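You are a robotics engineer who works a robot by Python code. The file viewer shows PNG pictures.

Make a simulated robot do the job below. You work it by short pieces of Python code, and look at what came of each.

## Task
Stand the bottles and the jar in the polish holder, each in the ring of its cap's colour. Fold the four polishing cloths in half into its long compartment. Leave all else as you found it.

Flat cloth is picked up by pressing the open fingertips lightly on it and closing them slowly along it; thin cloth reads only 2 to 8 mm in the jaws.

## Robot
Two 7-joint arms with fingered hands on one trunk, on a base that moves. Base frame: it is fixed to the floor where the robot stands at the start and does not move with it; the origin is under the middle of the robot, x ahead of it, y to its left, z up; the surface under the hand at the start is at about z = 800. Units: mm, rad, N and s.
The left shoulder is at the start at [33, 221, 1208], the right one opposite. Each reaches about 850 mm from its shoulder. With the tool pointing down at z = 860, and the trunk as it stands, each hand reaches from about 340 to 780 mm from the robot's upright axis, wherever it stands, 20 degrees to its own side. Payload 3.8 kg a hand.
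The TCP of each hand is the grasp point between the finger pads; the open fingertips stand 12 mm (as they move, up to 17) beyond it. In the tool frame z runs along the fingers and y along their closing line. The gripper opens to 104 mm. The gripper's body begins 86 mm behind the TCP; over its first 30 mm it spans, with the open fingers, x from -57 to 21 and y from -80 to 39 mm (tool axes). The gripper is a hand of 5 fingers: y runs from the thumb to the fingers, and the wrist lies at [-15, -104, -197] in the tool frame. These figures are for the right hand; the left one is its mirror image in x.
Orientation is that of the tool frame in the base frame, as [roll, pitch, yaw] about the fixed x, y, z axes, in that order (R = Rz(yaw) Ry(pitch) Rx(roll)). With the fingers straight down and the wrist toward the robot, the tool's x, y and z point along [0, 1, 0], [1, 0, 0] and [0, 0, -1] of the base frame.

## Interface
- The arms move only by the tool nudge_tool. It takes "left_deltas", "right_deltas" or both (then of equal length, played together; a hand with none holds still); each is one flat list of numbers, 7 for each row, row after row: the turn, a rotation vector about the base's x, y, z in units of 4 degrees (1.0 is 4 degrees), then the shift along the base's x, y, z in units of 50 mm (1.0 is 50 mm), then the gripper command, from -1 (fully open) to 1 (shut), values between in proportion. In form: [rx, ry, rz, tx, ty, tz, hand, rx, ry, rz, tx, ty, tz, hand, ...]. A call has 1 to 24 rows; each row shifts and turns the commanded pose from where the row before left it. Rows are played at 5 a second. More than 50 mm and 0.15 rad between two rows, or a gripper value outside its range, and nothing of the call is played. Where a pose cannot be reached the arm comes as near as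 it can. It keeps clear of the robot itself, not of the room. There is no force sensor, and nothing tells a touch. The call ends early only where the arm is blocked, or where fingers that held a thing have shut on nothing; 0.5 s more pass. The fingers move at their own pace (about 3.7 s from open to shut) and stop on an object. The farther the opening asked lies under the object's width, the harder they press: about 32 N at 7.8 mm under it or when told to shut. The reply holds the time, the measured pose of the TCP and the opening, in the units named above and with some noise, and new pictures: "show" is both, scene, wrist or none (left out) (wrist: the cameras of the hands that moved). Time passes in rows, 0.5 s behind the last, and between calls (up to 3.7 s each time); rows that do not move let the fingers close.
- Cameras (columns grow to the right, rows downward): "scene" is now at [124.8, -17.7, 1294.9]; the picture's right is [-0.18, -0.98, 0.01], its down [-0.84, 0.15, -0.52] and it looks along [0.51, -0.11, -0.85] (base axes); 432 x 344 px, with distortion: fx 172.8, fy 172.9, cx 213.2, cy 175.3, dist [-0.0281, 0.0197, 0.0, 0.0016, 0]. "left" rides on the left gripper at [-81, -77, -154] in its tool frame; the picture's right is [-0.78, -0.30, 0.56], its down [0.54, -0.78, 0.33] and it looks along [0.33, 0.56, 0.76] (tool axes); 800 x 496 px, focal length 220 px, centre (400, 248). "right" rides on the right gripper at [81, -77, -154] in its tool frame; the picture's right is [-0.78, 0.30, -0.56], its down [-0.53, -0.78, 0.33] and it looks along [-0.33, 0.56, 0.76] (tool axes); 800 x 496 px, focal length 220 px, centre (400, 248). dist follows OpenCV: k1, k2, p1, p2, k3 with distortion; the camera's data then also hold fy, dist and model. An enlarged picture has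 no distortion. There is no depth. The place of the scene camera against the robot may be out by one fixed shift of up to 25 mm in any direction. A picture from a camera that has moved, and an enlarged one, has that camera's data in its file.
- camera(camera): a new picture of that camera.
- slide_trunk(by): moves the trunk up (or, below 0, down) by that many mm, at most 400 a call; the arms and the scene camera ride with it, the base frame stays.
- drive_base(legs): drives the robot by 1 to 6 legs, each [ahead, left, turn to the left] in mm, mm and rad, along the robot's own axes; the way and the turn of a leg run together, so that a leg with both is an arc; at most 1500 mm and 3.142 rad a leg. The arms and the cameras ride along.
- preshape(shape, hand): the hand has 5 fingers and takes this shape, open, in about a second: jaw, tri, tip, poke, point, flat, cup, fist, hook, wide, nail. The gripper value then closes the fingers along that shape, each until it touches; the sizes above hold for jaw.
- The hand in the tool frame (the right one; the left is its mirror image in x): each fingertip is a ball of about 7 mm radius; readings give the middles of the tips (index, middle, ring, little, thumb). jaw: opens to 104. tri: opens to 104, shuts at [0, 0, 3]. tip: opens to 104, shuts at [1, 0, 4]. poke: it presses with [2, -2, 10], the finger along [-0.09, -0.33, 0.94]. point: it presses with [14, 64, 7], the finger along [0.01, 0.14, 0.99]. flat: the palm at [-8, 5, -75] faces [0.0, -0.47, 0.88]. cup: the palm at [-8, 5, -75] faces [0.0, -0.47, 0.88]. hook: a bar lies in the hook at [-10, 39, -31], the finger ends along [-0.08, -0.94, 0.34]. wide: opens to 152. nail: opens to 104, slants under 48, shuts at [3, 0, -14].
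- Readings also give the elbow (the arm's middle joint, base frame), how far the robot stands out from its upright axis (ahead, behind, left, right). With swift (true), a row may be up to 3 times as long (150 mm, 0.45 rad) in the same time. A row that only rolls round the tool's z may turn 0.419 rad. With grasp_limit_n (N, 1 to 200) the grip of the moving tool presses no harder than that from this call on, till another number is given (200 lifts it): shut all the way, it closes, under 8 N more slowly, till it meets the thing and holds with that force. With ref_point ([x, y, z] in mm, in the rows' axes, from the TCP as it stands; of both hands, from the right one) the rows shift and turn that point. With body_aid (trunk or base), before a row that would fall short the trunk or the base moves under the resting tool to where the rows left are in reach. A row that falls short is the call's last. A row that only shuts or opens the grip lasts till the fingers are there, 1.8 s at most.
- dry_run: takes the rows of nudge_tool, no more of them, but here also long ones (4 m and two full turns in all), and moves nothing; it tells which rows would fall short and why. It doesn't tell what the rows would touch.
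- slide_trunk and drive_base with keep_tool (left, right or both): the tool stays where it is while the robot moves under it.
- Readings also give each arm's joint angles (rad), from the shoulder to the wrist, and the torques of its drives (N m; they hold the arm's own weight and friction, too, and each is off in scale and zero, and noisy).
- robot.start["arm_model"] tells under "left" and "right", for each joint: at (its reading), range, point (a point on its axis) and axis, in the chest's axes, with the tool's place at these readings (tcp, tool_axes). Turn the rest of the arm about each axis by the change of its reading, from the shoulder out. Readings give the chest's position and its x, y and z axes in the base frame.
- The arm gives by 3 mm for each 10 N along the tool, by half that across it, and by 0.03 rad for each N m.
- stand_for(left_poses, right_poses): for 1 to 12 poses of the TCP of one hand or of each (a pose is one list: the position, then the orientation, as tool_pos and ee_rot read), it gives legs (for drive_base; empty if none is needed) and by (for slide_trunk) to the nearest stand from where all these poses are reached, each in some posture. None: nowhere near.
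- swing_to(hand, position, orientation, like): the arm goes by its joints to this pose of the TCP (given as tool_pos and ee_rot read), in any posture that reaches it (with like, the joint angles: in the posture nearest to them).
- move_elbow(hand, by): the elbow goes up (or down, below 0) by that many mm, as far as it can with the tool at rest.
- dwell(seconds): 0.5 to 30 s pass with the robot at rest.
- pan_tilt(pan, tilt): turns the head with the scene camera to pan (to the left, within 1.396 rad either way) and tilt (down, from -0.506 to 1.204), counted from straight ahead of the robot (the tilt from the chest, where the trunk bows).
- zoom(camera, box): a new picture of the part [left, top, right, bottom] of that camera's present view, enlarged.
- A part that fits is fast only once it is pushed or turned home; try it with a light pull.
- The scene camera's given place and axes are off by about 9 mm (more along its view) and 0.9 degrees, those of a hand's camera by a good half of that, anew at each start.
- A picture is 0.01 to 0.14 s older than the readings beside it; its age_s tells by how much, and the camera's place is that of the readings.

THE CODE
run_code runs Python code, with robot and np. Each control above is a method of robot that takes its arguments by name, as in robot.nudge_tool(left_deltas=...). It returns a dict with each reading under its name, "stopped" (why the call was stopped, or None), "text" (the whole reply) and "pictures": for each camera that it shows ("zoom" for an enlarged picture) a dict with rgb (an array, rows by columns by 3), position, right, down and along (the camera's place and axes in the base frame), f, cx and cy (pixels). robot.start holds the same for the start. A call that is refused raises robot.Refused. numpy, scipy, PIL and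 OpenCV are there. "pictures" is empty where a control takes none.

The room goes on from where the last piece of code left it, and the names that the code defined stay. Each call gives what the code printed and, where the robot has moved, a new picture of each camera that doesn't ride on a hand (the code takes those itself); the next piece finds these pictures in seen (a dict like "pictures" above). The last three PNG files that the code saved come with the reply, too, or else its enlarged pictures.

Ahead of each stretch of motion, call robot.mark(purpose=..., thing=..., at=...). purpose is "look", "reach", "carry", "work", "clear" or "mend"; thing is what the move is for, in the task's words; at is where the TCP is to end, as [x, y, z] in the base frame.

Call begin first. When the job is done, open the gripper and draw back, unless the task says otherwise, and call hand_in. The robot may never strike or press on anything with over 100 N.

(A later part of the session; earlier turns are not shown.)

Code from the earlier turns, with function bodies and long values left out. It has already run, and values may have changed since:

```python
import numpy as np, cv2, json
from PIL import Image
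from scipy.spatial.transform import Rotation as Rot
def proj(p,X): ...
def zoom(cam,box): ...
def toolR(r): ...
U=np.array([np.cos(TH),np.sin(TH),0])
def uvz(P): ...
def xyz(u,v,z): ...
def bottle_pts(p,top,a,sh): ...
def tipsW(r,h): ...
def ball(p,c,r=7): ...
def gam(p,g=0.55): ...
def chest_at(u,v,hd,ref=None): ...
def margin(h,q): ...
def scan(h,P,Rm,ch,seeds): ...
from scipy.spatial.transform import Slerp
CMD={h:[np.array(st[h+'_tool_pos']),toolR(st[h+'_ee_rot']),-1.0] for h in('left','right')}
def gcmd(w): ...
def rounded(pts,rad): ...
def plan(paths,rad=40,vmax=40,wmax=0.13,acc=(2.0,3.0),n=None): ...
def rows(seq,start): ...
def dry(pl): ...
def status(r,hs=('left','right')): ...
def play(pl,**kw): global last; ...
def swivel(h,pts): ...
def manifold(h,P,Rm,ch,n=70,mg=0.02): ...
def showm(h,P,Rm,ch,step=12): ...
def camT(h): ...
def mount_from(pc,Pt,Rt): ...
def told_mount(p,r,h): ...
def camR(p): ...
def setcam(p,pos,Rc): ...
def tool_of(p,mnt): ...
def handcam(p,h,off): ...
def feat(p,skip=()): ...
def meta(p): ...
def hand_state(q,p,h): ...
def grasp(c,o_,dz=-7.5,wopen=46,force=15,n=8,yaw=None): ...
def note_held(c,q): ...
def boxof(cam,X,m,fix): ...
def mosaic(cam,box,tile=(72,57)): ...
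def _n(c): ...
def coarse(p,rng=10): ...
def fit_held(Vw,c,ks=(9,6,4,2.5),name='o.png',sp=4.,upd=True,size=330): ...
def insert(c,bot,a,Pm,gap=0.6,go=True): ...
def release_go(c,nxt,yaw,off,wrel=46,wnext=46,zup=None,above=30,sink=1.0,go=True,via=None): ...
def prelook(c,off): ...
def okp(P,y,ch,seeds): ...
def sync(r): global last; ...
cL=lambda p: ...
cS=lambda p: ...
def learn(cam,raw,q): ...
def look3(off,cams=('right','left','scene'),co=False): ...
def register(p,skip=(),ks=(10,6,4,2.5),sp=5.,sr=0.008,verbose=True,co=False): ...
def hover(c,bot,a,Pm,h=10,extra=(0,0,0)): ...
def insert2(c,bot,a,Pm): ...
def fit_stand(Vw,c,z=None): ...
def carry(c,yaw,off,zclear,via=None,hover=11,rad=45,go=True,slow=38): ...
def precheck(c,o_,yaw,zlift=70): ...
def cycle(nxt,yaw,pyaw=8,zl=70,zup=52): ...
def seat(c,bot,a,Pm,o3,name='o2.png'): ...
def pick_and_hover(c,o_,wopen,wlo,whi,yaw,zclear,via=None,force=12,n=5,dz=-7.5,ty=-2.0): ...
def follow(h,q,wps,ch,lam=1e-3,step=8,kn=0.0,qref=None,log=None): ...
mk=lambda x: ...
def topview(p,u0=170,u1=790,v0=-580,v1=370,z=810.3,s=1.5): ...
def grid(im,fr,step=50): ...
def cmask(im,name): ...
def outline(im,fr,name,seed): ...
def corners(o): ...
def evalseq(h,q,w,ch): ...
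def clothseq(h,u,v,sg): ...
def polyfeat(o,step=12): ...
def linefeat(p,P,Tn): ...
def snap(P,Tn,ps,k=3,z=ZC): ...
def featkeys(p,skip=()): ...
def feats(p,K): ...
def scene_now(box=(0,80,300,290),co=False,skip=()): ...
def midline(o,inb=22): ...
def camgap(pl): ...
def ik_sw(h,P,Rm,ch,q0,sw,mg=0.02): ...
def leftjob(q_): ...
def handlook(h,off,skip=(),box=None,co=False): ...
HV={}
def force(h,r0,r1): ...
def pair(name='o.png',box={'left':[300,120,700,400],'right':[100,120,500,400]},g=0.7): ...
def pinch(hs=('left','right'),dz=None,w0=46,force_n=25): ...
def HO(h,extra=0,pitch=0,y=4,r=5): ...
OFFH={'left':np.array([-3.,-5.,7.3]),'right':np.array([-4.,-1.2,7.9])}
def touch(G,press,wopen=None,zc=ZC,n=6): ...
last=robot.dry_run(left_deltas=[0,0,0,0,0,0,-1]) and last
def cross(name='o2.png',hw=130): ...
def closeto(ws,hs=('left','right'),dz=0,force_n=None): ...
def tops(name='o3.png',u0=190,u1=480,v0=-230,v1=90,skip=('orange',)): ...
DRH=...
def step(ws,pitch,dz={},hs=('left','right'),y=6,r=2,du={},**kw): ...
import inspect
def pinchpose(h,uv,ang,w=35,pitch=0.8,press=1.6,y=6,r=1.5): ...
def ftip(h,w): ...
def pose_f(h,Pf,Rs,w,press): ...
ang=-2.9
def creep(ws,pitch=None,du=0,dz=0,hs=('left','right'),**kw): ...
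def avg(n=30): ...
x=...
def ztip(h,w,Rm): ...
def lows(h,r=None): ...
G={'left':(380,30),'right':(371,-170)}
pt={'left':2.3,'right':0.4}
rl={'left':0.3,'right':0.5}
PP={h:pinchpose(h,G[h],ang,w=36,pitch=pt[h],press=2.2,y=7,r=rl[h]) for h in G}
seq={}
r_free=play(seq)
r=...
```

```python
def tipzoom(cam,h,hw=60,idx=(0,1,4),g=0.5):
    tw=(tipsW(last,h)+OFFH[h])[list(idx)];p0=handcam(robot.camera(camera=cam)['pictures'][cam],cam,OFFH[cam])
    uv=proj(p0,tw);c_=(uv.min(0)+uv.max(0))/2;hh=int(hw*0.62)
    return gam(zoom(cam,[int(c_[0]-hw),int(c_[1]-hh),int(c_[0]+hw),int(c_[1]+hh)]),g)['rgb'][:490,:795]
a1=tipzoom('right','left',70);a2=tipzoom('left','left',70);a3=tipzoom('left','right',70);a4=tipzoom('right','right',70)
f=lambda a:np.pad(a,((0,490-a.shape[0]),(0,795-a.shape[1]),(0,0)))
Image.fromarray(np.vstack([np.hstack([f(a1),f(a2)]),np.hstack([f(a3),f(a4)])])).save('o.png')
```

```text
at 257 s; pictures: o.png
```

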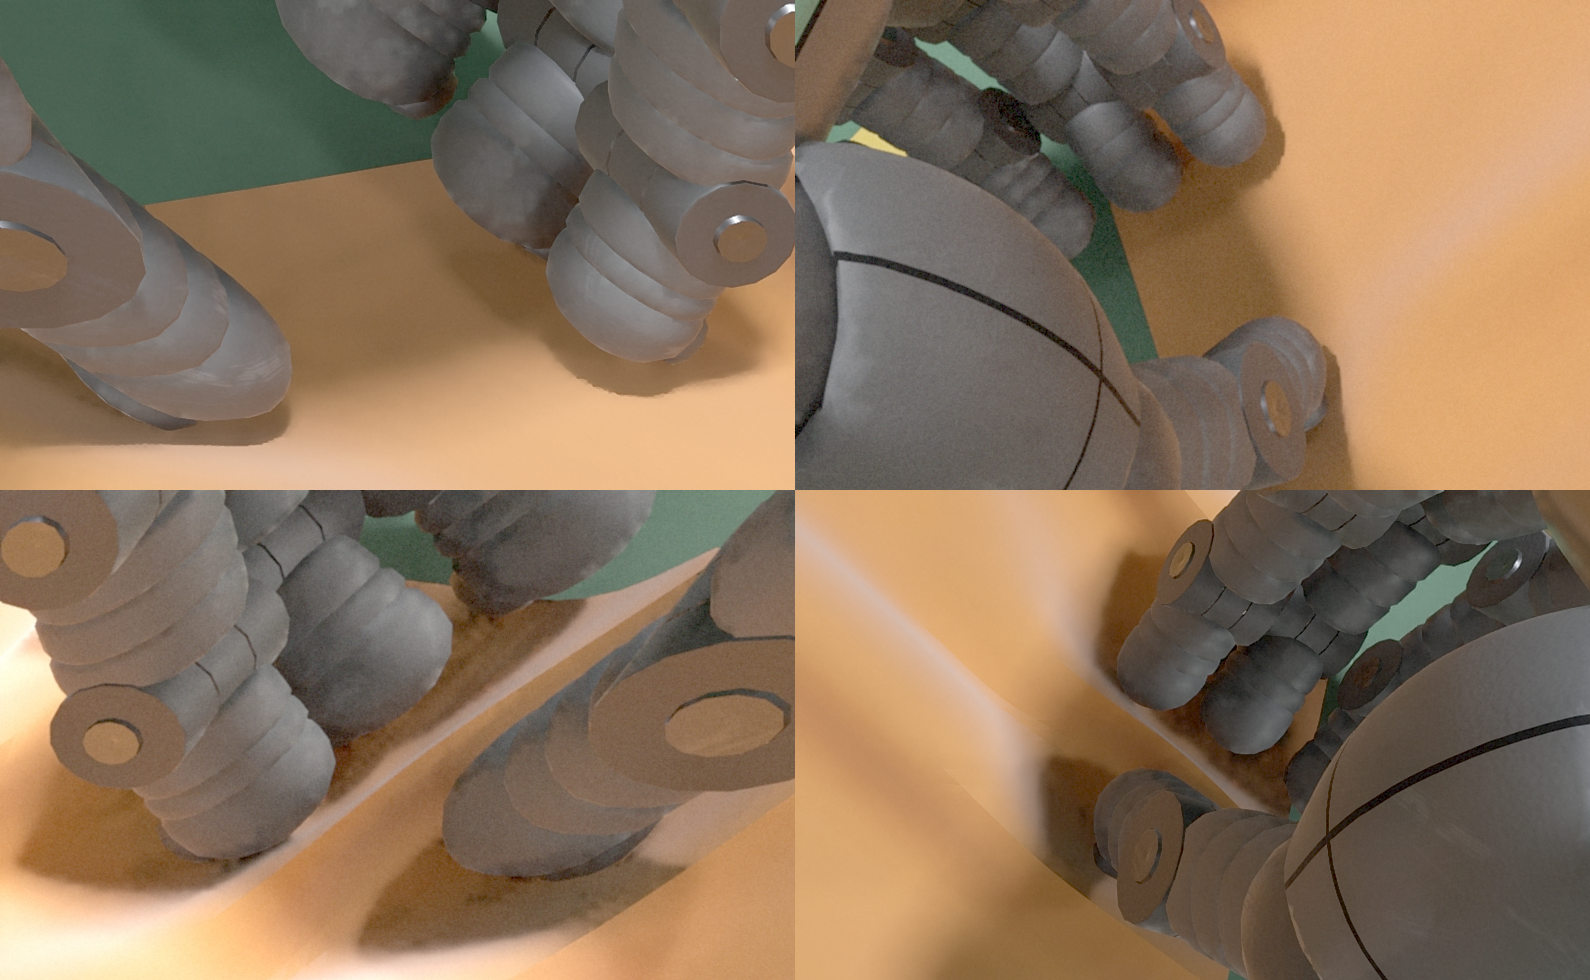

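```python
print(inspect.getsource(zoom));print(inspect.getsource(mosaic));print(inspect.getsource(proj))
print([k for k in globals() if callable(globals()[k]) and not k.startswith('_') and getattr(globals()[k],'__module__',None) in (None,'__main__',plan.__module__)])
for h in HV: print(h,HV[h]['rgb'].shape,{k:HV[h][k] for k in('f','cx','cy')})
def crop(p,X,hw=110,s=3):
    c=proj(p,np.array([X]))[0];x0,y0=int(c[0]-hw),int(c[1]-hw*0.75)
    im=np.pad(p['rgb'],((400,400),(400,400),(0,0)))[y0+400:y0+400+int(hw*1.5),x0+400:x0+400+2*hw]
    im=(255*(im/255.)**0.55).astype(np.uint8)
    return cv2.resize(im,None,fx=s,fy=s,interpolation=cv2.INTER_CUBIC),(x0,y0,s)
CR={};ims=[]
for h in('left','right'):
    X=np.array(last[h+'_tool_pos'])+OFFH[h]+[0,0,8];row=[]
    for cam in('left','right'):
        im,CR[h,cam]=crop(HV[cam],X,130,3);row.append(im)
    ims.append(np.hstack(row))
Image.fromarray(np.vstack(ims)).save('o.png');print(im.shape)
```

```text
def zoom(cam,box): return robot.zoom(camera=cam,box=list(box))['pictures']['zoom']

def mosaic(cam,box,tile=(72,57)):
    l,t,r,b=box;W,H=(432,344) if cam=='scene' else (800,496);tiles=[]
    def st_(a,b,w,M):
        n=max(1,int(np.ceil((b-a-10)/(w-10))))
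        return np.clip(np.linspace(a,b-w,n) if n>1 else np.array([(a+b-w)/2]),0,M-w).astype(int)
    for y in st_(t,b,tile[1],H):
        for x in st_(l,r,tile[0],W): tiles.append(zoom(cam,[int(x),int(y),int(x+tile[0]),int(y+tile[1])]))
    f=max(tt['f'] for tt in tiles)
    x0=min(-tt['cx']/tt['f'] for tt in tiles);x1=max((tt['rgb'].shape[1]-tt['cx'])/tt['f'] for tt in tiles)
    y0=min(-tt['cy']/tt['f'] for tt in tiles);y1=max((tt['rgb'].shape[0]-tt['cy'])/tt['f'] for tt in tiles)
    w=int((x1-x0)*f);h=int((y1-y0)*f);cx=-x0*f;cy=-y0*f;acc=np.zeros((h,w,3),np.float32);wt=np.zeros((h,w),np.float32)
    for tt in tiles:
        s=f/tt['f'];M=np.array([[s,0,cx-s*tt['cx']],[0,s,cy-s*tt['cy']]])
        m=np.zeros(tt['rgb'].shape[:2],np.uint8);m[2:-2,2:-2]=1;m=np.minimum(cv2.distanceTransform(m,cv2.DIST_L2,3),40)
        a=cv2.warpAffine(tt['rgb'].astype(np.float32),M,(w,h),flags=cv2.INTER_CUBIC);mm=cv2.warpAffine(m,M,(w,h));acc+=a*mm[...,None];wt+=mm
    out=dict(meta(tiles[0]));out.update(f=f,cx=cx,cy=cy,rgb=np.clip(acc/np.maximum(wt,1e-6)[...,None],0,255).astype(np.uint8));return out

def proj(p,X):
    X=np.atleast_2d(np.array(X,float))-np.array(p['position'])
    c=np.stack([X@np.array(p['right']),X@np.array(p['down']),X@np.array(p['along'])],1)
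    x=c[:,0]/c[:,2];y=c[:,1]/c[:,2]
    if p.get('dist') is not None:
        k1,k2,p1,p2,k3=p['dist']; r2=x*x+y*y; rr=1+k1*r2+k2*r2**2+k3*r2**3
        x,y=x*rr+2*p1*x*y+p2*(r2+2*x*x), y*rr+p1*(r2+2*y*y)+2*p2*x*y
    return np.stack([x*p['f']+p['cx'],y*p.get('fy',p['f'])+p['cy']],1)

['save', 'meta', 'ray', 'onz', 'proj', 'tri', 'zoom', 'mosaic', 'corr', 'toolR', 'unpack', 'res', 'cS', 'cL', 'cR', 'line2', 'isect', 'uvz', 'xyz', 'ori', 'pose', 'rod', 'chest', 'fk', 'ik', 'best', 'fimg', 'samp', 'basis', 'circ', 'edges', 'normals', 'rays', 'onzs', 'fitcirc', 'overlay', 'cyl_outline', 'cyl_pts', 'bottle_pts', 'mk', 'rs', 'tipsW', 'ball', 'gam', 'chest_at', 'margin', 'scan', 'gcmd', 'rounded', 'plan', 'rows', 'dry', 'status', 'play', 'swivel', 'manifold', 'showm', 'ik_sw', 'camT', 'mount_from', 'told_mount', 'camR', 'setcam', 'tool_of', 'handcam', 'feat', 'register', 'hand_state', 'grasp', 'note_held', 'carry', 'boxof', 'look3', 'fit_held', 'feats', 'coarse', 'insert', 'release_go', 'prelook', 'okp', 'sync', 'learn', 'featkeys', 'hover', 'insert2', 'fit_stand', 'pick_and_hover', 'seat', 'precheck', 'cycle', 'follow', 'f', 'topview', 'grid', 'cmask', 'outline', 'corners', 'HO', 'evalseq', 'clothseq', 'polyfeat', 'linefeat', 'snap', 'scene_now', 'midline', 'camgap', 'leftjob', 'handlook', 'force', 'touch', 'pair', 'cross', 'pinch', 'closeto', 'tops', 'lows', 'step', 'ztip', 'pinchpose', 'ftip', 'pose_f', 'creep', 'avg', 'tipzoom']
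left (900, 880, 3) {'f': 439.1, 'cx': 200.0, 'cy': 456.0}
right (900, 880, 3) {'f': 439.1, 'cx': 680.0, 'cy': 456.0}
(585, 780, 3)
at 257 s; pictures: o.png
```

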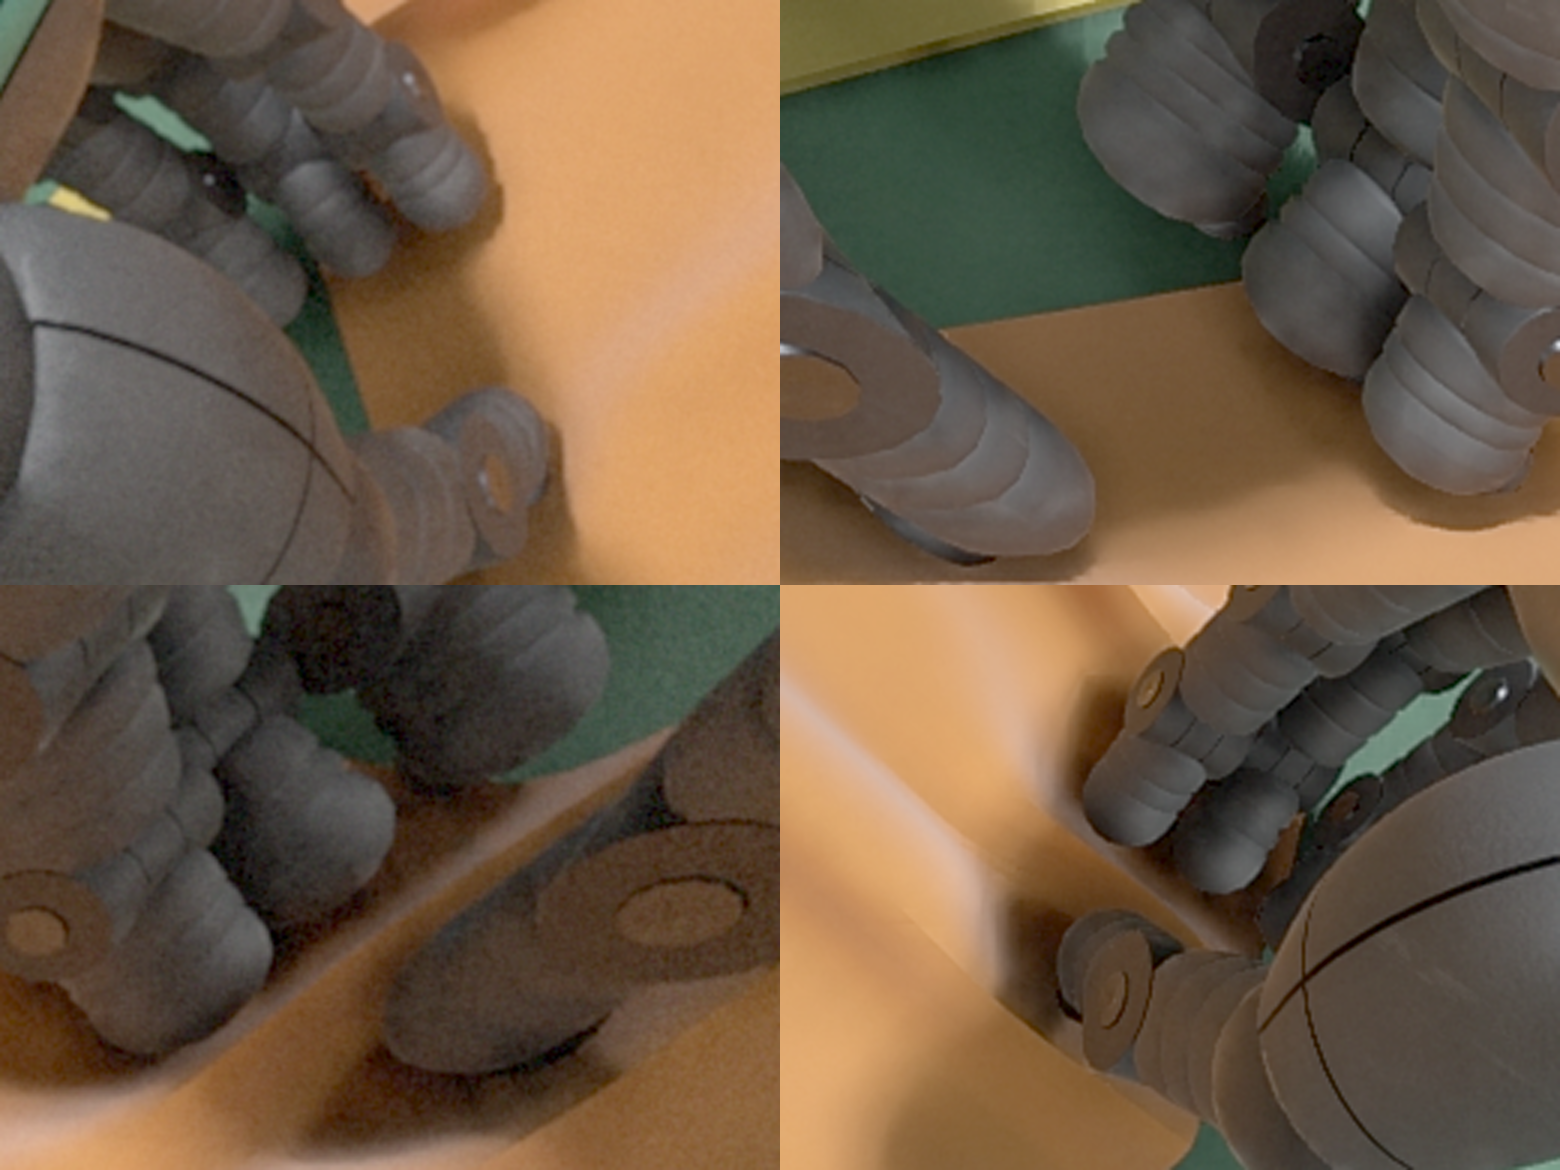

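```python
pts={('left','idx'):((412,88),(785,368)),('left','th'):((497,484),(32,388)),('right','idx'):((37,350),(372,103)),('right','th'):((682,327),(333,413))}
for (h,k),pp in pts.items():
    A=np.zeros((3,3));b=np.zeros(3);L=[]
    for cam,(x,y) in zip(('left','right'),pp):
        x0,y0,s=CR[h,cam];p=HV[cam];px,py=x0+(x+.5)/s-.5,y0+(y+.5)/s-.5
        d=np.array(p['along'])+np.array(p['right'])*(px-p['cx'])/p['f']+np.array(p['down'])*(py-p['cy'])/p['f'];d/=np.linalg.norm(d)
        M=np.eye(3)-np.outer(d,d);A+=M;b+=M@p['position'];L.append((M,p['position']))
    X=np.linalg.solve(A,b);Rt=toolR(last[h+'_ee_rot'])
    print(h,k,uvz(X).round(1),'res',[np.linalg.norm(M@(X-p0)).round(2) for M,p0 in L],'tool',(Rt.T@(X-np.array(last[h+'_tool_pos'])-OFFH[h])).round(1))
```

```text
left idx [407.6  12.3 828. ] res [np.float64(0.08), np.float64(0.08)] tool [-11.6  28.7  -4.1]
left th [350.6  26.2 833.7] res [np.float64(0.28), np.float64(0.28)] tool [ -7.7 -29.5 -12.6]
right idx [ 391.7 -154.8  829.1] res [np.float64(0.34), np.float64(0.34)] tool [ 13.8  22.4 -10.1]
right th [ 346.9 -163.4  836. ] res [np.float64(0.1), np.float64(0.1)] tool [  8.7 -22.9 -17.8]
at 257 s; pictures: none, as the robot has not moved
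```

```python
h='left';P0,R0,g0=CMD[h];g=gcmd(40)
def ttip(w): return np.array([0,-w/2-7.5,3.0])
def pose_t(h,uv,Rs,w,zc):
    "TCP pose with the thumb ball over the true place uv, its middle at the told height zc"
    P=xyz(*uv,0)-OFFH[h]-Rs@ttip(w);P[2]=zc-((DRH[h]@Rs)@ttip(w))[2];return P
Rs=HO(h,ang,6,y=7,r=0.3);P=pose_t(h,(348,33),Rs,40,810.6-2.2)
sl=Slerp([0,1],Rot.from_matrix([R0,Rs]));A=P0+[0,0,7];B=P+[0,0,8]
s=[(P0+[0,0,5],R0,g0)]+[(A+(B-A)*t,sl(t).as_matrix(),g) for t in (0.1,0.3,0.55,0.8,1)]+[(P+[0,0,4],Rs,g),(P+[0,0,1],Rs,g),(P,Rs,g)]
print(P,camgap({'left':s,'right':[CMD['right']]*len(s)}))
robot.mark(purpose='mend',thing='orange polishing cloth',at=[float(x) for x in P])
r=play({h:s})
def cents(h,r=None):
    r=r or last;return ((np.array(r[h+'_fingertips'])@(DRH[h]@toolR(r[h+'_ee_rot'])).T)[:,2]+r[h+'_tool_pos'][2]).round(1)
print(cents(h),r[h+'_fingertips'],force(h,r_free,r).round(1))
a1=tipzoom('right','left',90);a2=tipzoom('left','left',90)
Image.fromarray(np.hstack([f(a1),f(a2)])).save('o.png')
```

```text
[372.27955632  70.67278677 814.15037737] [59, 59, 60, 61, 62, 63, 63, 63, 63]
left [371.1, 71.1, 816.0] err [-1.2  0.4  1.8] [0.3 0.3 0.1] open 41.4 elbow [18.9, 262.0, 1167.0] q [0.984, 1.443, -1.566, 2.147, 0.305, -0.606, 1.21] tq [4.15, 4.84, 3.41, -0.72, -0.69, 0.3, 0.13]
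t 259.2 stopped None chest [-21.7, -252.3, 1211.2] base [-11.7, -250.6, 0.103]
[815.  814.6 817.9 831.1 811.6] [[-6.1, 27.3, 3.6], [11.0, 27.3, 4.0], [27.7, 27.8, 0.8], [42.8, 30.2, -12.2], [1.7, -28.9, 1.7]] [-4.5  0.4 10.6]
at 259 s; pictures: scene, o.png
```

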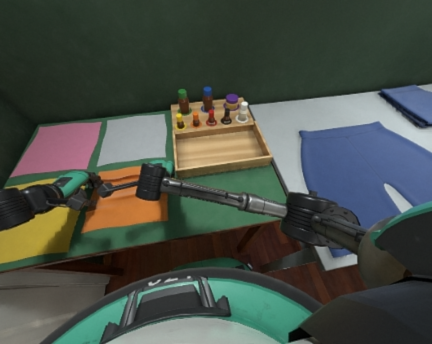

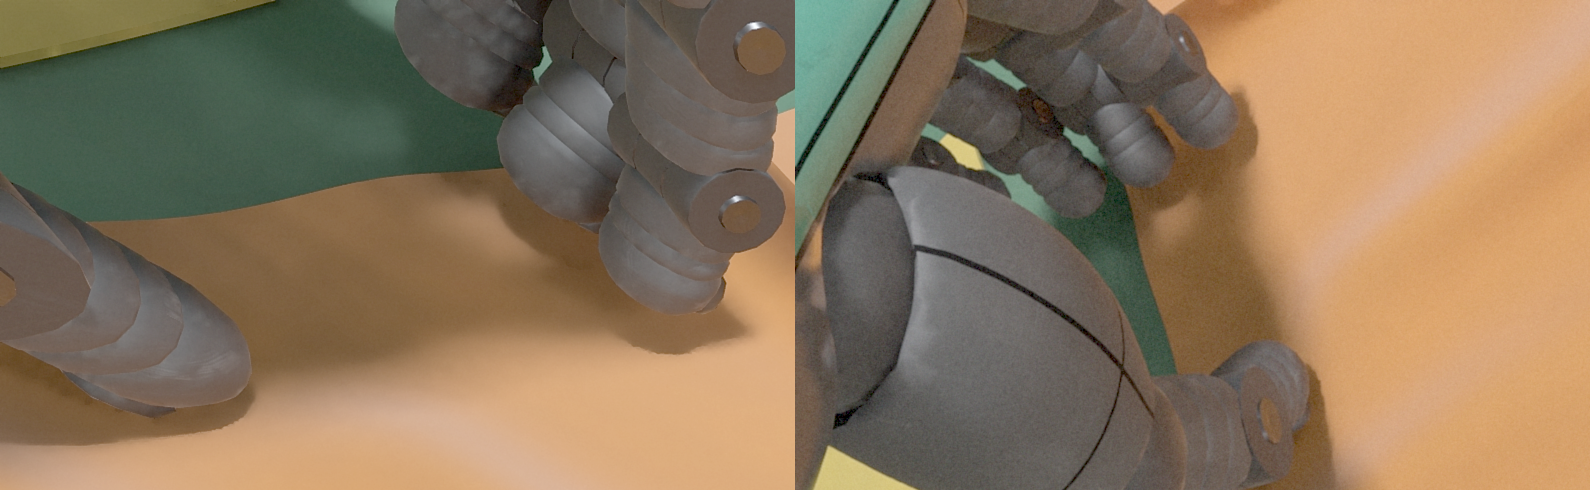

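```python
tops('o2.png',u0=220,u1=510)
P0,Rs,g=CMD[h]
robot.mark(purpose='work',thing='orange polishing cloth',at=[float(x) for x in P0+U*11])
r=play({h:[(P0+U*11*t+[0,0,0.5],Rs,g) for t in (0.25,0.6,0.9,1)]})
print(cents(h),r[h+'_fingertips'],force(h,r_free,r).round(1))
tops(u0=220,u1=510)
a1=tipzoom('right','left',90);a2=tipzoom('left','left',90)
Image.fromarray(np.hstack([f(a1),f(a2)])).save('o.png')
```

```text
reg [-0.1  0.2  0.8] [ 0.05  0.24 -0.16] n 169 inl 165 med 0.26
true-told [-2.8 -5.   7.7] [ 0.05  0.24 -0.16]
left tips [[399.1, 18.3, 822.8], [402.1, 35.2, 822.4], [345.2, 35.6, 819.1]]
reg [-0.4 -2.2 -1.8] [ 0.16 -0.46  0.29] n 121 inl 121 med 0.16
true-told [-3.4 -1.9  7.2] [ 0.16 -0.46  0.29]
right tips [[384.1, -164.6, 814.4], [386.5, -181.3, 814.4], [359.6, -171.4, 815.2]]
left [379.0, 71.5, 816.3] err [-4.2 -0.3  1.6] [0.2 0.8 0.1] open 35.2 elbow [24.9, 261.0, 1164.1] q [0.998, 1.419, -1.56, 2.119, 0.354, -0.607, 1.169] tq [6.48, 5.15, 4.55, -1.08, -0.86, 0.27, 0.13]
t 260.5 stopped None chest [-22.7, -252.5, 1211.2] base [-11.8, -250.6, 0.103]
[815.5 815.1 817.  829.6 811.5] [[-6.1, 19.4, 2.5], [11.1, 24.4, 3.3], [27.6, 21.9, 1.2], [43.1, 24.5, -11.2], [0.6, -23.9, 2.7]] [-5.4 -0.5  7.8]
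reg [-0.4 -0.9  1. ] [ 0.13  0.24 -0.04] n 165 inl 165 med 0.2
true-told [-3.3 -5.7  8. ] [ 0.13  0.24 -0.04]
left tips [[398.6, 18.6, 823.6], [406.5, 34.7, 823.2], [357.2, 32.6, 819.5]]
reg [-0.2 -2.2 -1.8] [ 0.16 -0.45  0.29] n 120 inl 120 med 0.16
true-told [-3.2 -1.9  7.1] [ 0.16 -0.45  0.29]
right tips [[383.2, -164.8, 813.7], [386.1, -181.4, 814.5], [359.2, -171.6, 815.2]]
at 261 s; pictures: scene, o2.png, o3.png, o.png
```

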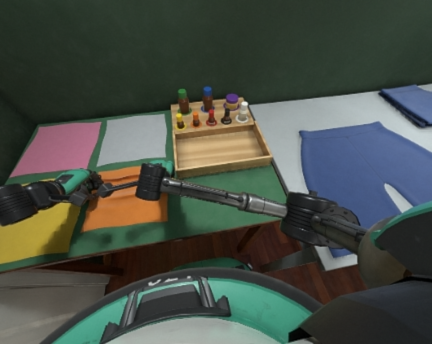

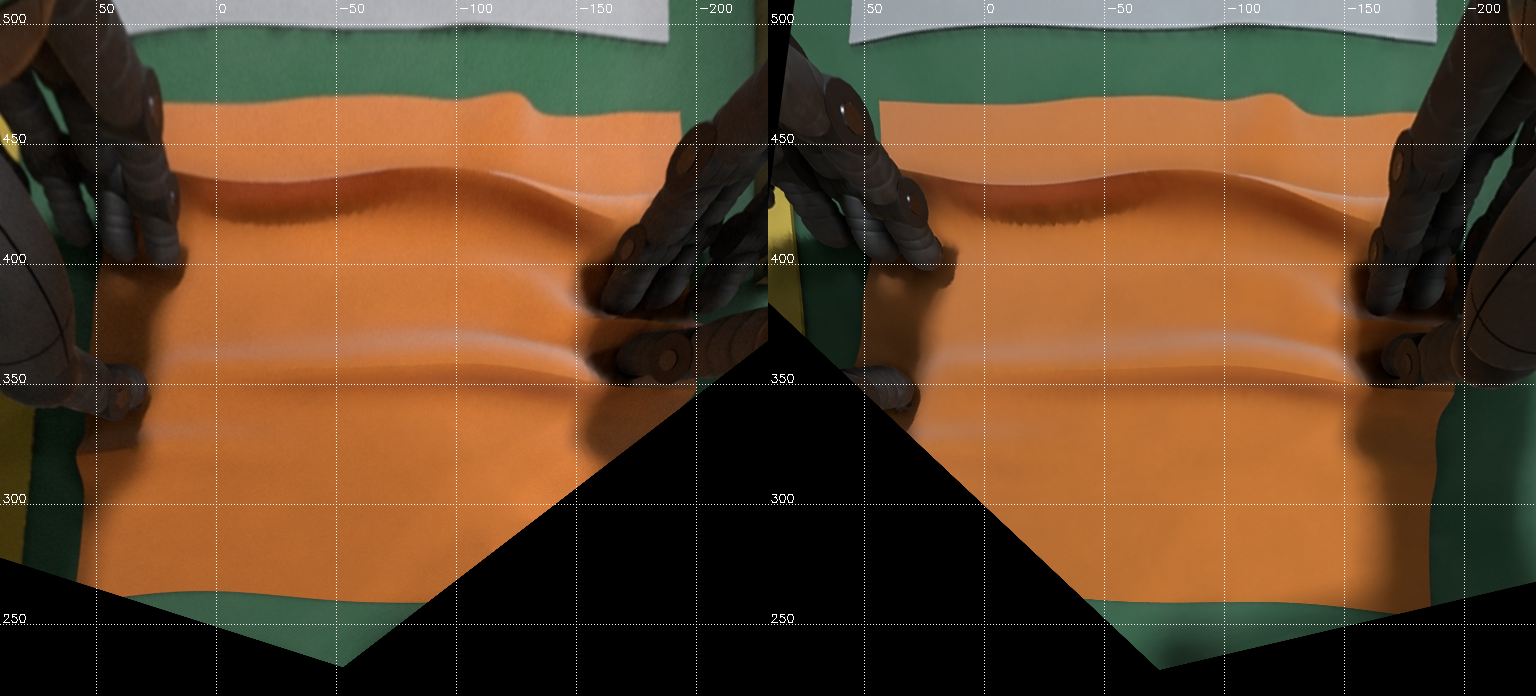

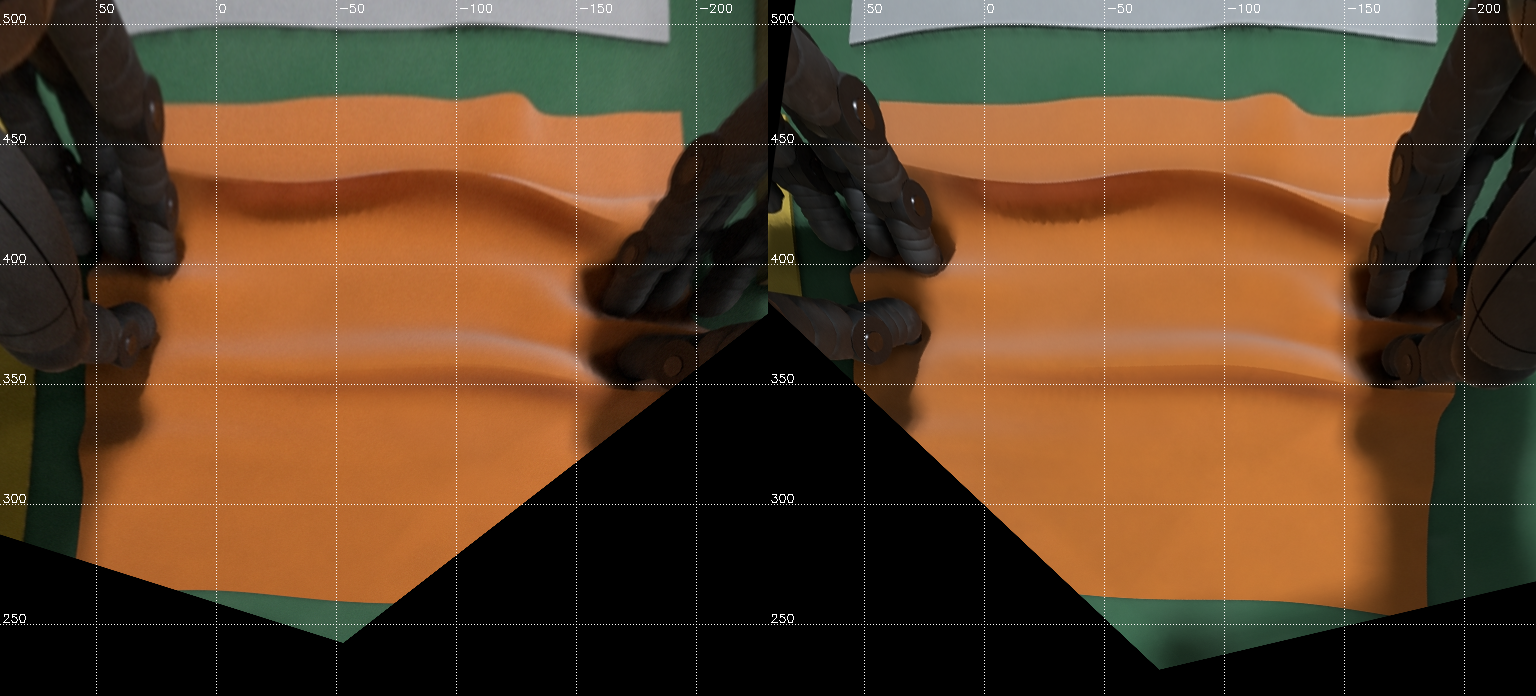

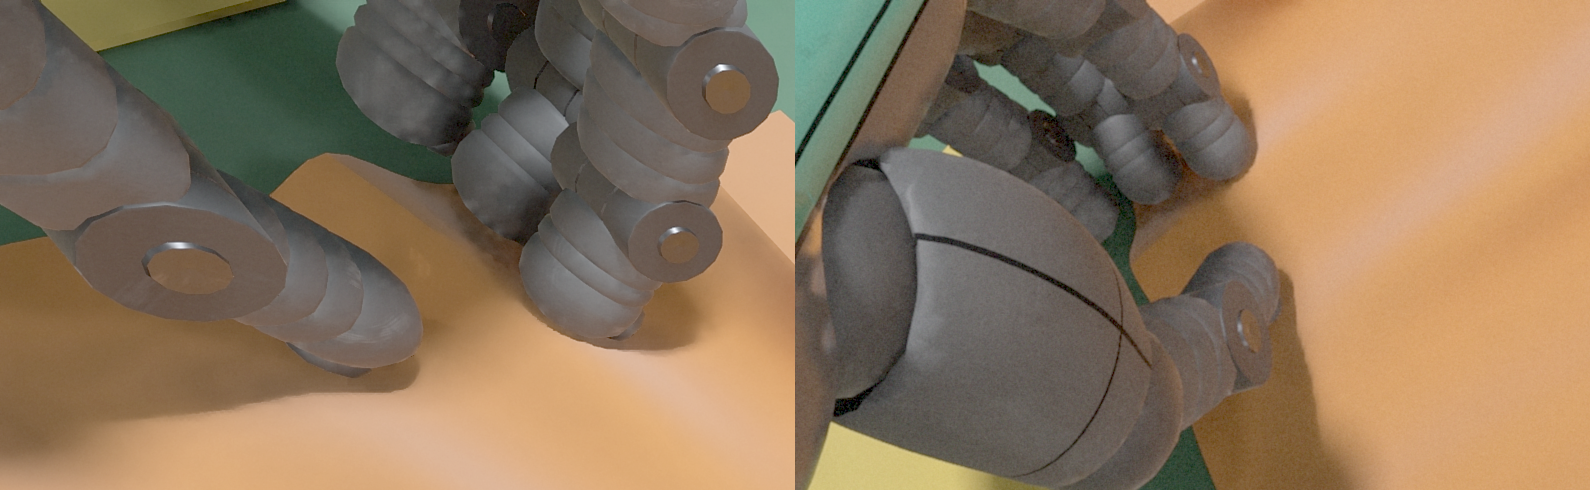

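```python
P0,Rs,g=CMD['left'];Pl=np.array(last['left_tool_pos']);Pl[2]-=0.8
PR,RR,_=CMD['right'];RR2=HO('right',ang,1.6,y=7,r=0.5);PR2=PR+[0,0,-0.8]
ts=np.linspace(0,1,11)[1:]
seq={'left':[(P0+(Pl+U*12-P0)*min(1,t*1.6),Rs,g) for t in ts],'right':[(PR2+[0,0,-0.5*t],RR2,gcmd(24) if i==0 else 1.0) for i,t in enumerate(ts)]}
robot.mark(purpose='reach',thing='orange polishing cloth',at=[float(x) for x in PR2])
r=play(seq,grasp_limit_n=6)
if r['stopped']: sync(r)
for h in G: print(h,cents(h),r[h+'_fingertips'],force(h,r_free,r).round(1))
tops(u0=220,u1=510)
def four(name='o.png',hw=90):
    a=[f(tipzoom(c,h,hw)) for c,h in(('right','left'),('left','left'),('left','right'),('right','right'))]
    Image.fromarray(np.vstack([np.hstack(a[:2]),np.hstack(a[2:])])).save(name)
f=lambda a:np.pad(a,((0,490-a.shape[0]),(0,795-a.shape[1]),(0,0)))
four()
```

```text
left [388.8, 71.6, 816.2] err [-2.1 -1.1  0.7] [ 0.  0. -0.] open 21.6 elbow [29.1, 260.0, 1160.9] q [1.0, 1.401, -1.552, 2.093, 0.353, -0.595, 1.171] tq [5.57, 6.26, 4.09, -1.26, -0.85, 0.15, 0.13]
right [390.4, -131.2, 809.5] err [0.1 0.4 0.7] [ 0.  -0.1 -0.1] open 8.4 elbow [201.0, -481.9, 963.0] q [0.614, 0.199, -1.194, 1.773, -0.04, -1.492, 1.155] tq [6.8, -3.26, 3.24, 6.91, -0.32, -0.12, 0.06]
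t 263.0 stopped None chest [-21.9, -252.1, 1211.6] base [-11.7, -250.6, 0.103]
left [813.7 813.8 815.4 829.4 812. ] [[-6.1, 16.0, 4.1], [10.4, 16.2, 4.0], [28.0, 11.2, 1.8], [41.9, 13.7, -12.0], [-0.4, -18.9, 2.3]] [-3.8 -1.3  7.3]
right [806.  806.7 808.4 821.8 808. ] [[5.6, 8.2, 3.9], [-11.8, 10.2, 3.1], [-27.3, 5.5, 1.1], [-43.2, 8.1, -12.4], [0.6, -6.7, 1.3]] [0.2 0.4 4. ]
reg [-0.4  0.2  0.6] [ 0.06  0.26 -0.19] n 162 inl 161 med 0.31
true-told [-3.1 -5.   7.5] [ 0.06  0.26 -0.19]
left tips [[405.4, 18.9, 821.3], [408.5, 35.2, 821.4], [372.0, 30.6, 819.4]]
reg [-0.2 -2.  -1.8] [ 0.15 -0.45  0.26] n 123 inl 122 med 0.19
true-told [-3.3 -1.8  7.2] [ 0.15 -0.45  0.26]
right tips [[379.8, -164.8, 813.1], [383.0, -182.0, 813.8], [365.2, -170.8, 815.2]]
at 263 s; pictures: scene, o3.png, o.png
```

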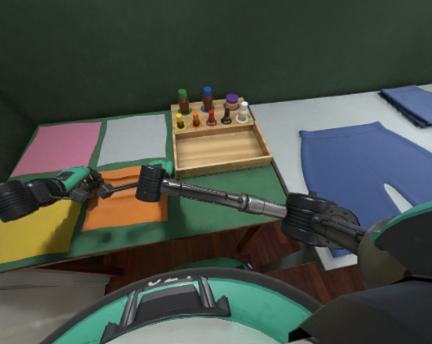

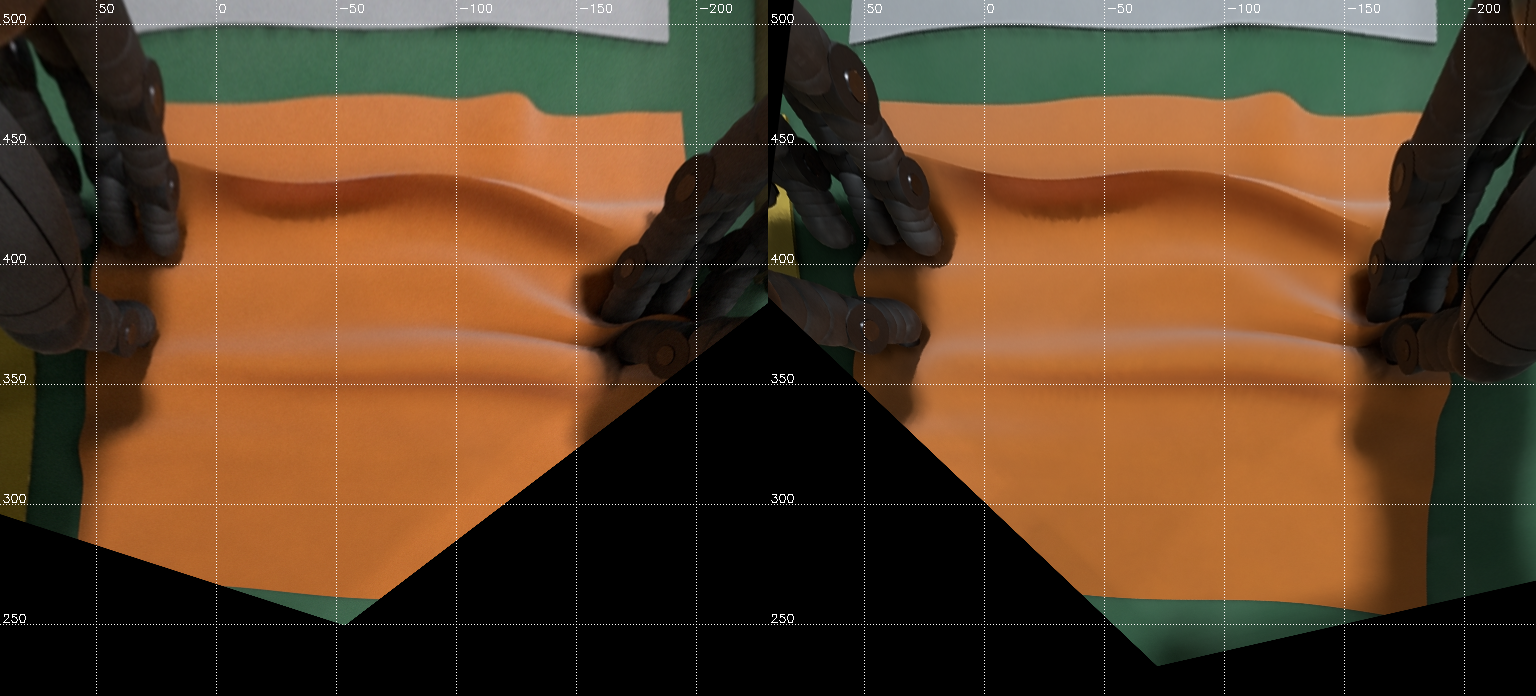

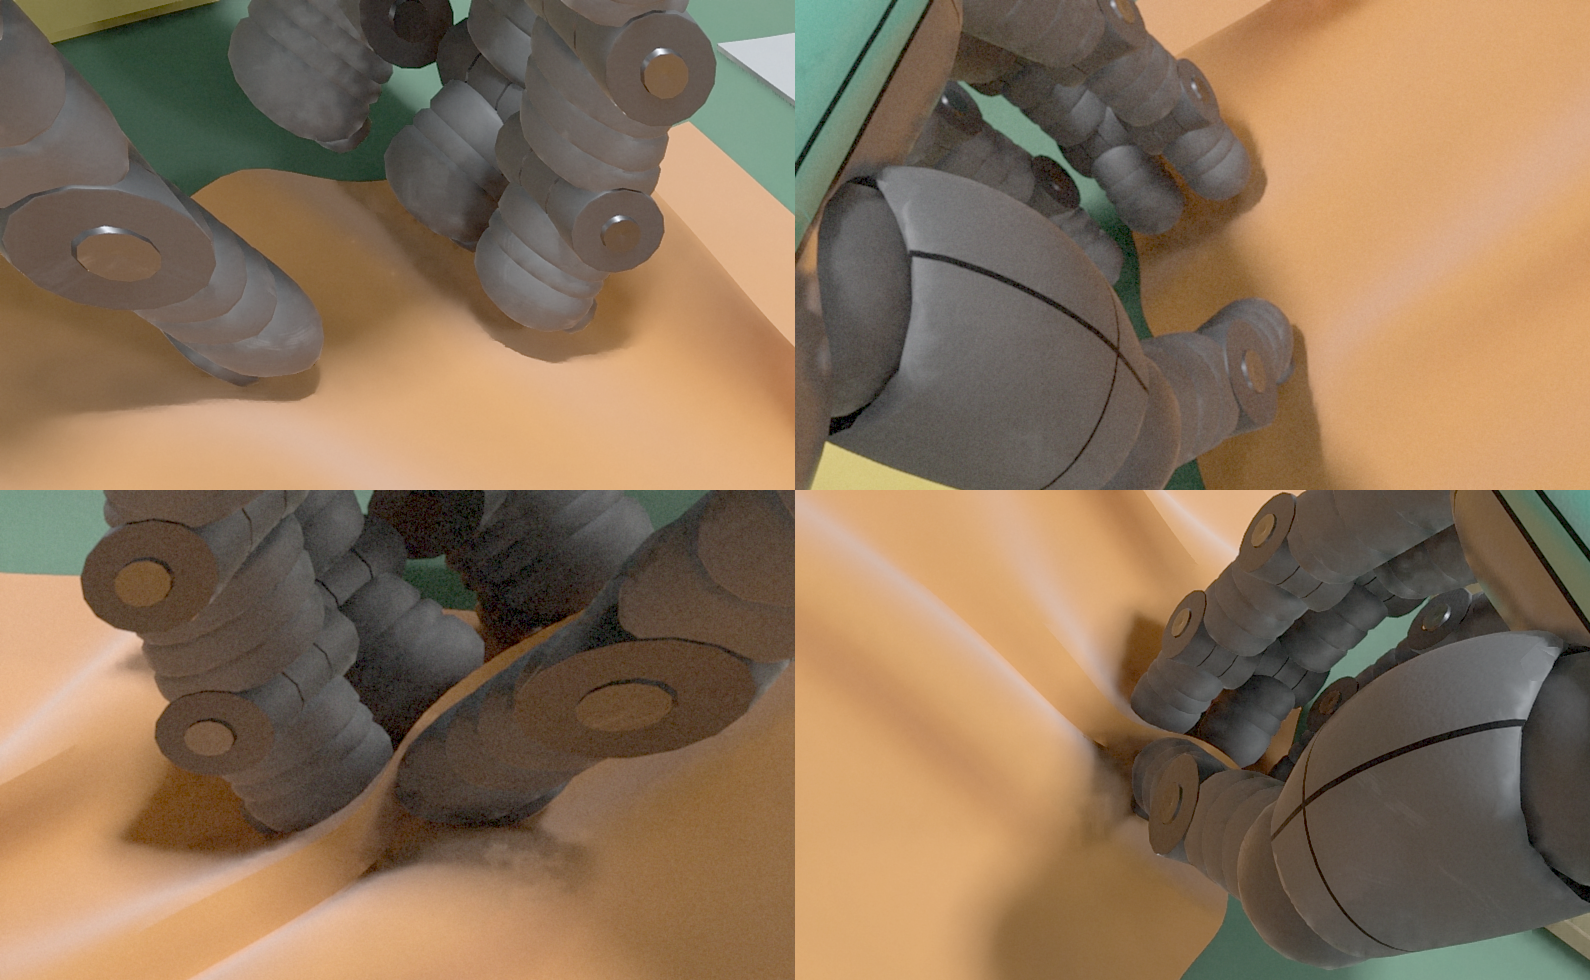

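```python
h='left';P0,R0,g0=CMD[h];g=gcmd(44);rl['left']=0.3
Rs=HO(h,ang,0.6,y=7,r=0.3);P=xyz(378.5,30,0)-OFFH[h];P[2]=812.4
sl=Slerp([0,1],Rot.from_matrix([R0,Rs]));A=P0+[0,0,7];B=P+[0,0,8]
s=[(P0+[0,0,5],R0,g)]+[(A+(B-A)*t,sl(t).as_matrix(),g) for t in (0.1,0.3,0.55,0.8,1)]+[(P+[0,0,4],Rs,g),(P+[0,0,1],Rs,g),(P,Rs,g)]
print(P,camgap({'left':s,'right':[CMD['right']]*len(s)}))
robot.mark(purpose='reach',thing='orange polishing cloth',at=[float(x) for x in P])
r=play({h:s},grasp_limit_n=16)
if r['stopped']: sync(r)
print(cents(h),r[h+'_fingertips'],force(h,r_free,r).round(1),r['right_opening'])
tops(u0=220,u1=510);four()
```

```text
[375.96135685  72.68315878 812.4       ] [60, 60, 60, 60, 60, 60, 59, 59, 59]
left [375.4, 72.3, 813.8] err [-0.6 -0.4  1.4] [-0.  -0.3  0.1] open 44.2 elbow [29.0, 259.9, 1163.9] q [1.026, 1.405, -1.553, 2.103, 0.527, -0.651, 1.035] tq [4.57, 5.59, 3.59, 0.28, -0.36, 0.22, 0.08]
t 265.0 stopped None chest [-21.7, -251.9, 1211.7] base [-11.7, -250.6, 0.103]
[810.6 811.  814.1 826.2 810.4] [[-5.7, 28.8, 3.6], [11.1, 29.5, 3.1], [28.2, 29.7, 0.0], [42.1, 31.6, -12.2], [0.3, -30.5, 3.0]] [0.9 0.1 5.1] 8.4
reg [0.  0.  0.5] [ 0.08  0.27 -0.16] n 156 inl 154 med 0.27
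true-told [-2.8 -5.   7.5] [ 0.08  0.27 -0.16]
left tips [[404.9, 19.2, 818.2], [408.4, 35.6, 818.6], [347.5, 35.2, 817.8]]
reg [-0.2 -2.1 -1.8] [ 0.16 -0.45  0.28] n 122 inl 122 med 0.16
true-told [-3.2 -1.9  7.2] [ 0.16 -0.45  0.28]
right tips [[380.1, -164.8, 813.1], [383.3, -182.0, 813.8], [365.5, -170.8, 815.2]]
at 265 s; pictures: scene, o3.png, o.png
```

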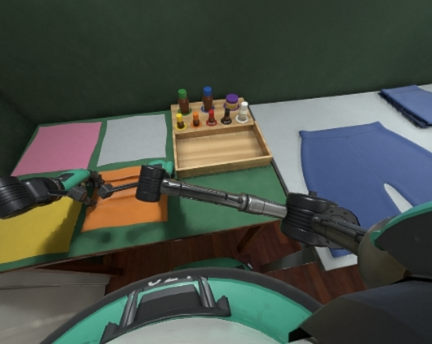

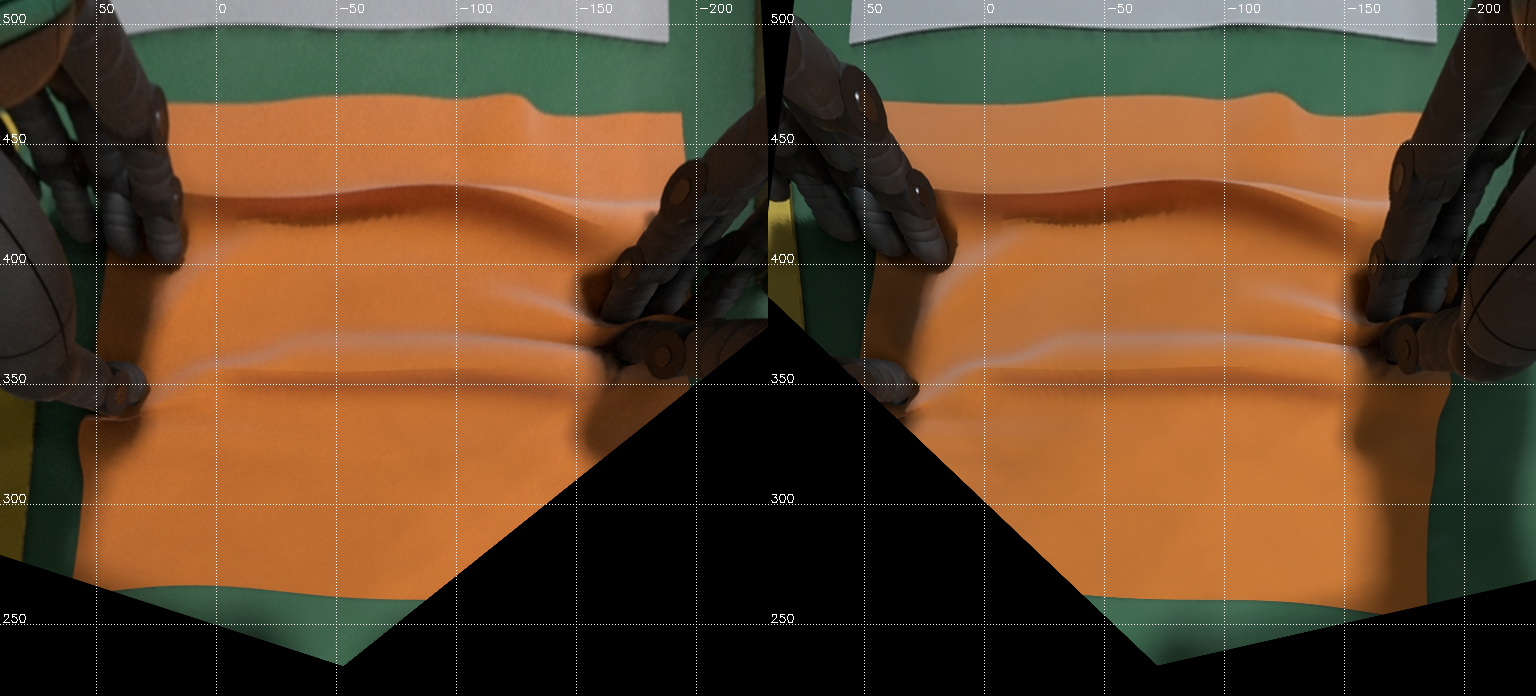

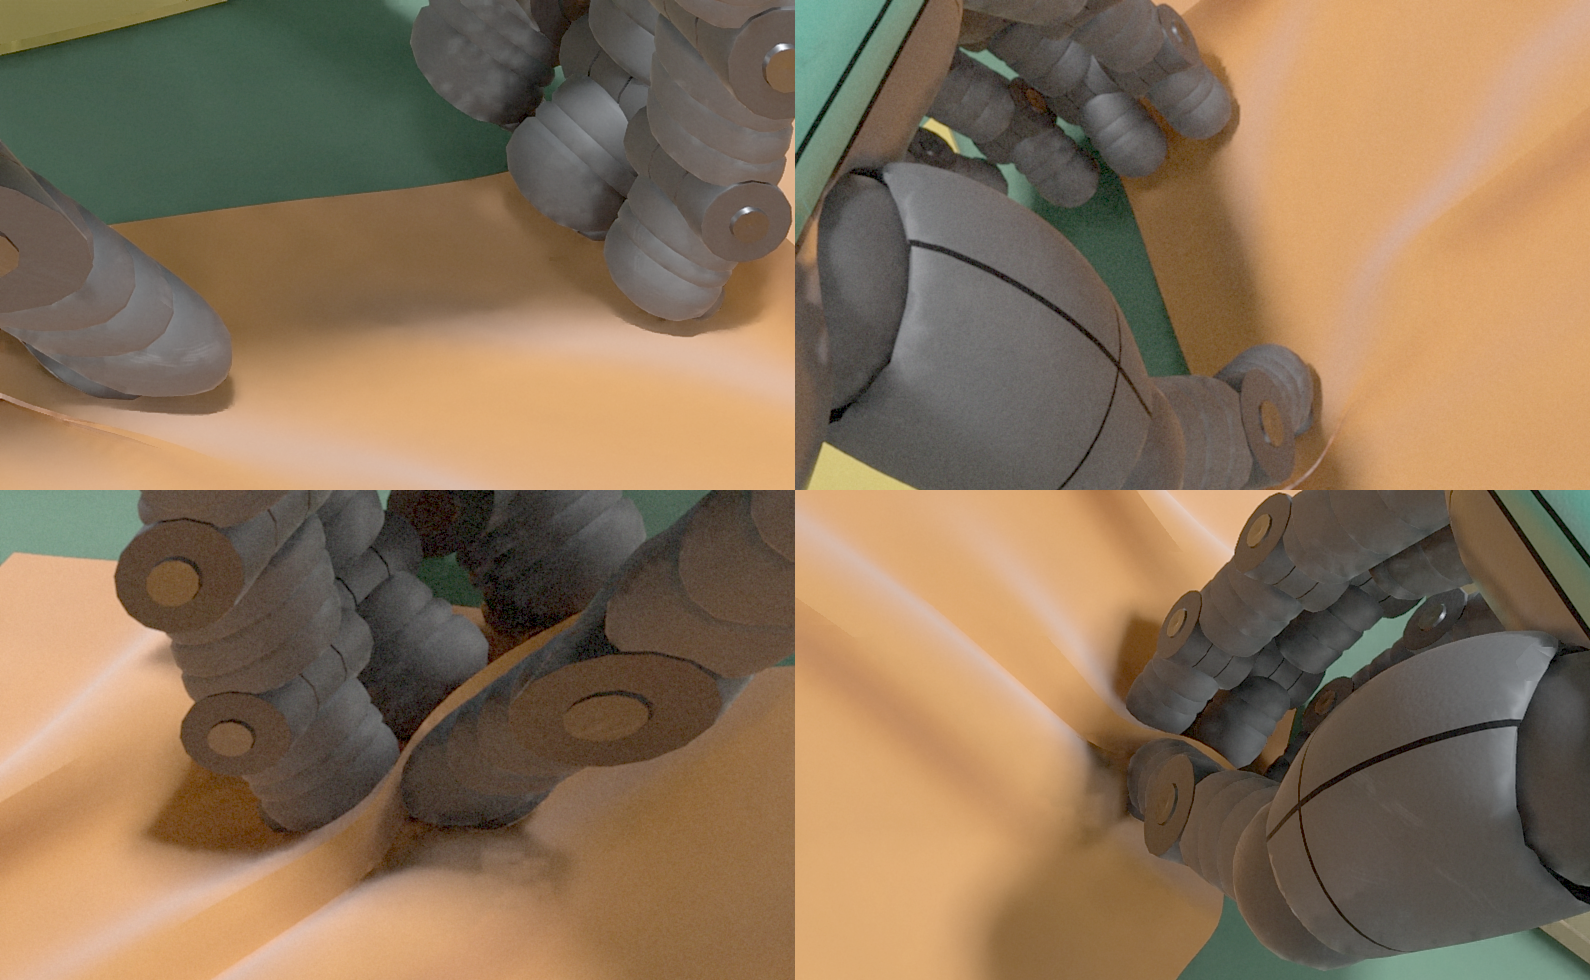

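```python
robot.mark(purpose='reach',thing='orange polishing cloth',at=[float(x) for x in CMD['left'][0]-U*10])
creep([40.5,37,33.5,30,26.5,23],du=-10,dz=-0.3,hs=('left',))
print(cents('left'))
tops(u0=220,u1=510);four()
```

```text
left [367.0, 72.2, 813.3] err [1.  0.5 1.2] [ 0.  -0.6 -0.1] open 24.4 elbow [22.9, 261.0, 1166.2] q [1.009, 1.429, -1.555, 2.129, 0.485, -0.644, 1.066] tq [4.38, 4.71, 3.05, 1.12, 0.15, 0.33, 0.22]
t 266.7 stopped None chest [-21.0, -252.0, 1211.4] base [-11.7, -250.6, 0.103]
left force [3.1 1.7 4.6] tips [[-6.5, 12.9, 1.8], [10.7, 22.8, 3.4], [-1.2, -7.5, 0.1]] lowest [804.7 803.3 806.4]
[811.7 810.3 813.3 825.  813.1]
reg [ 0.1 -0.2  0.7] [ 0.1   0.27 -0.18] n 160 inl 160 med 0.25
true-told [-2.7 -5.2  7.7] [ 0.1   0.27 -0.18]
left tips [[380.8, 21.7, 819.4], [393.6, 36.9, 818.0], [361.6, 30.4, 820.7]]
reg [-0.8 -0.5 -1.1] [ 0.04 -0.4   0.07] n 123 inl 123 med 0.27
true-told [-4.2 -0.9  7.9] [ 0.04 -0.4   0.07]
right tips [[378.2, -163.6, 815.2], [382.5, -180.9, 814.4], [364.8, -169.7, 815.8]]
at 267 s; pictures: scene, o3.png, o.png
```

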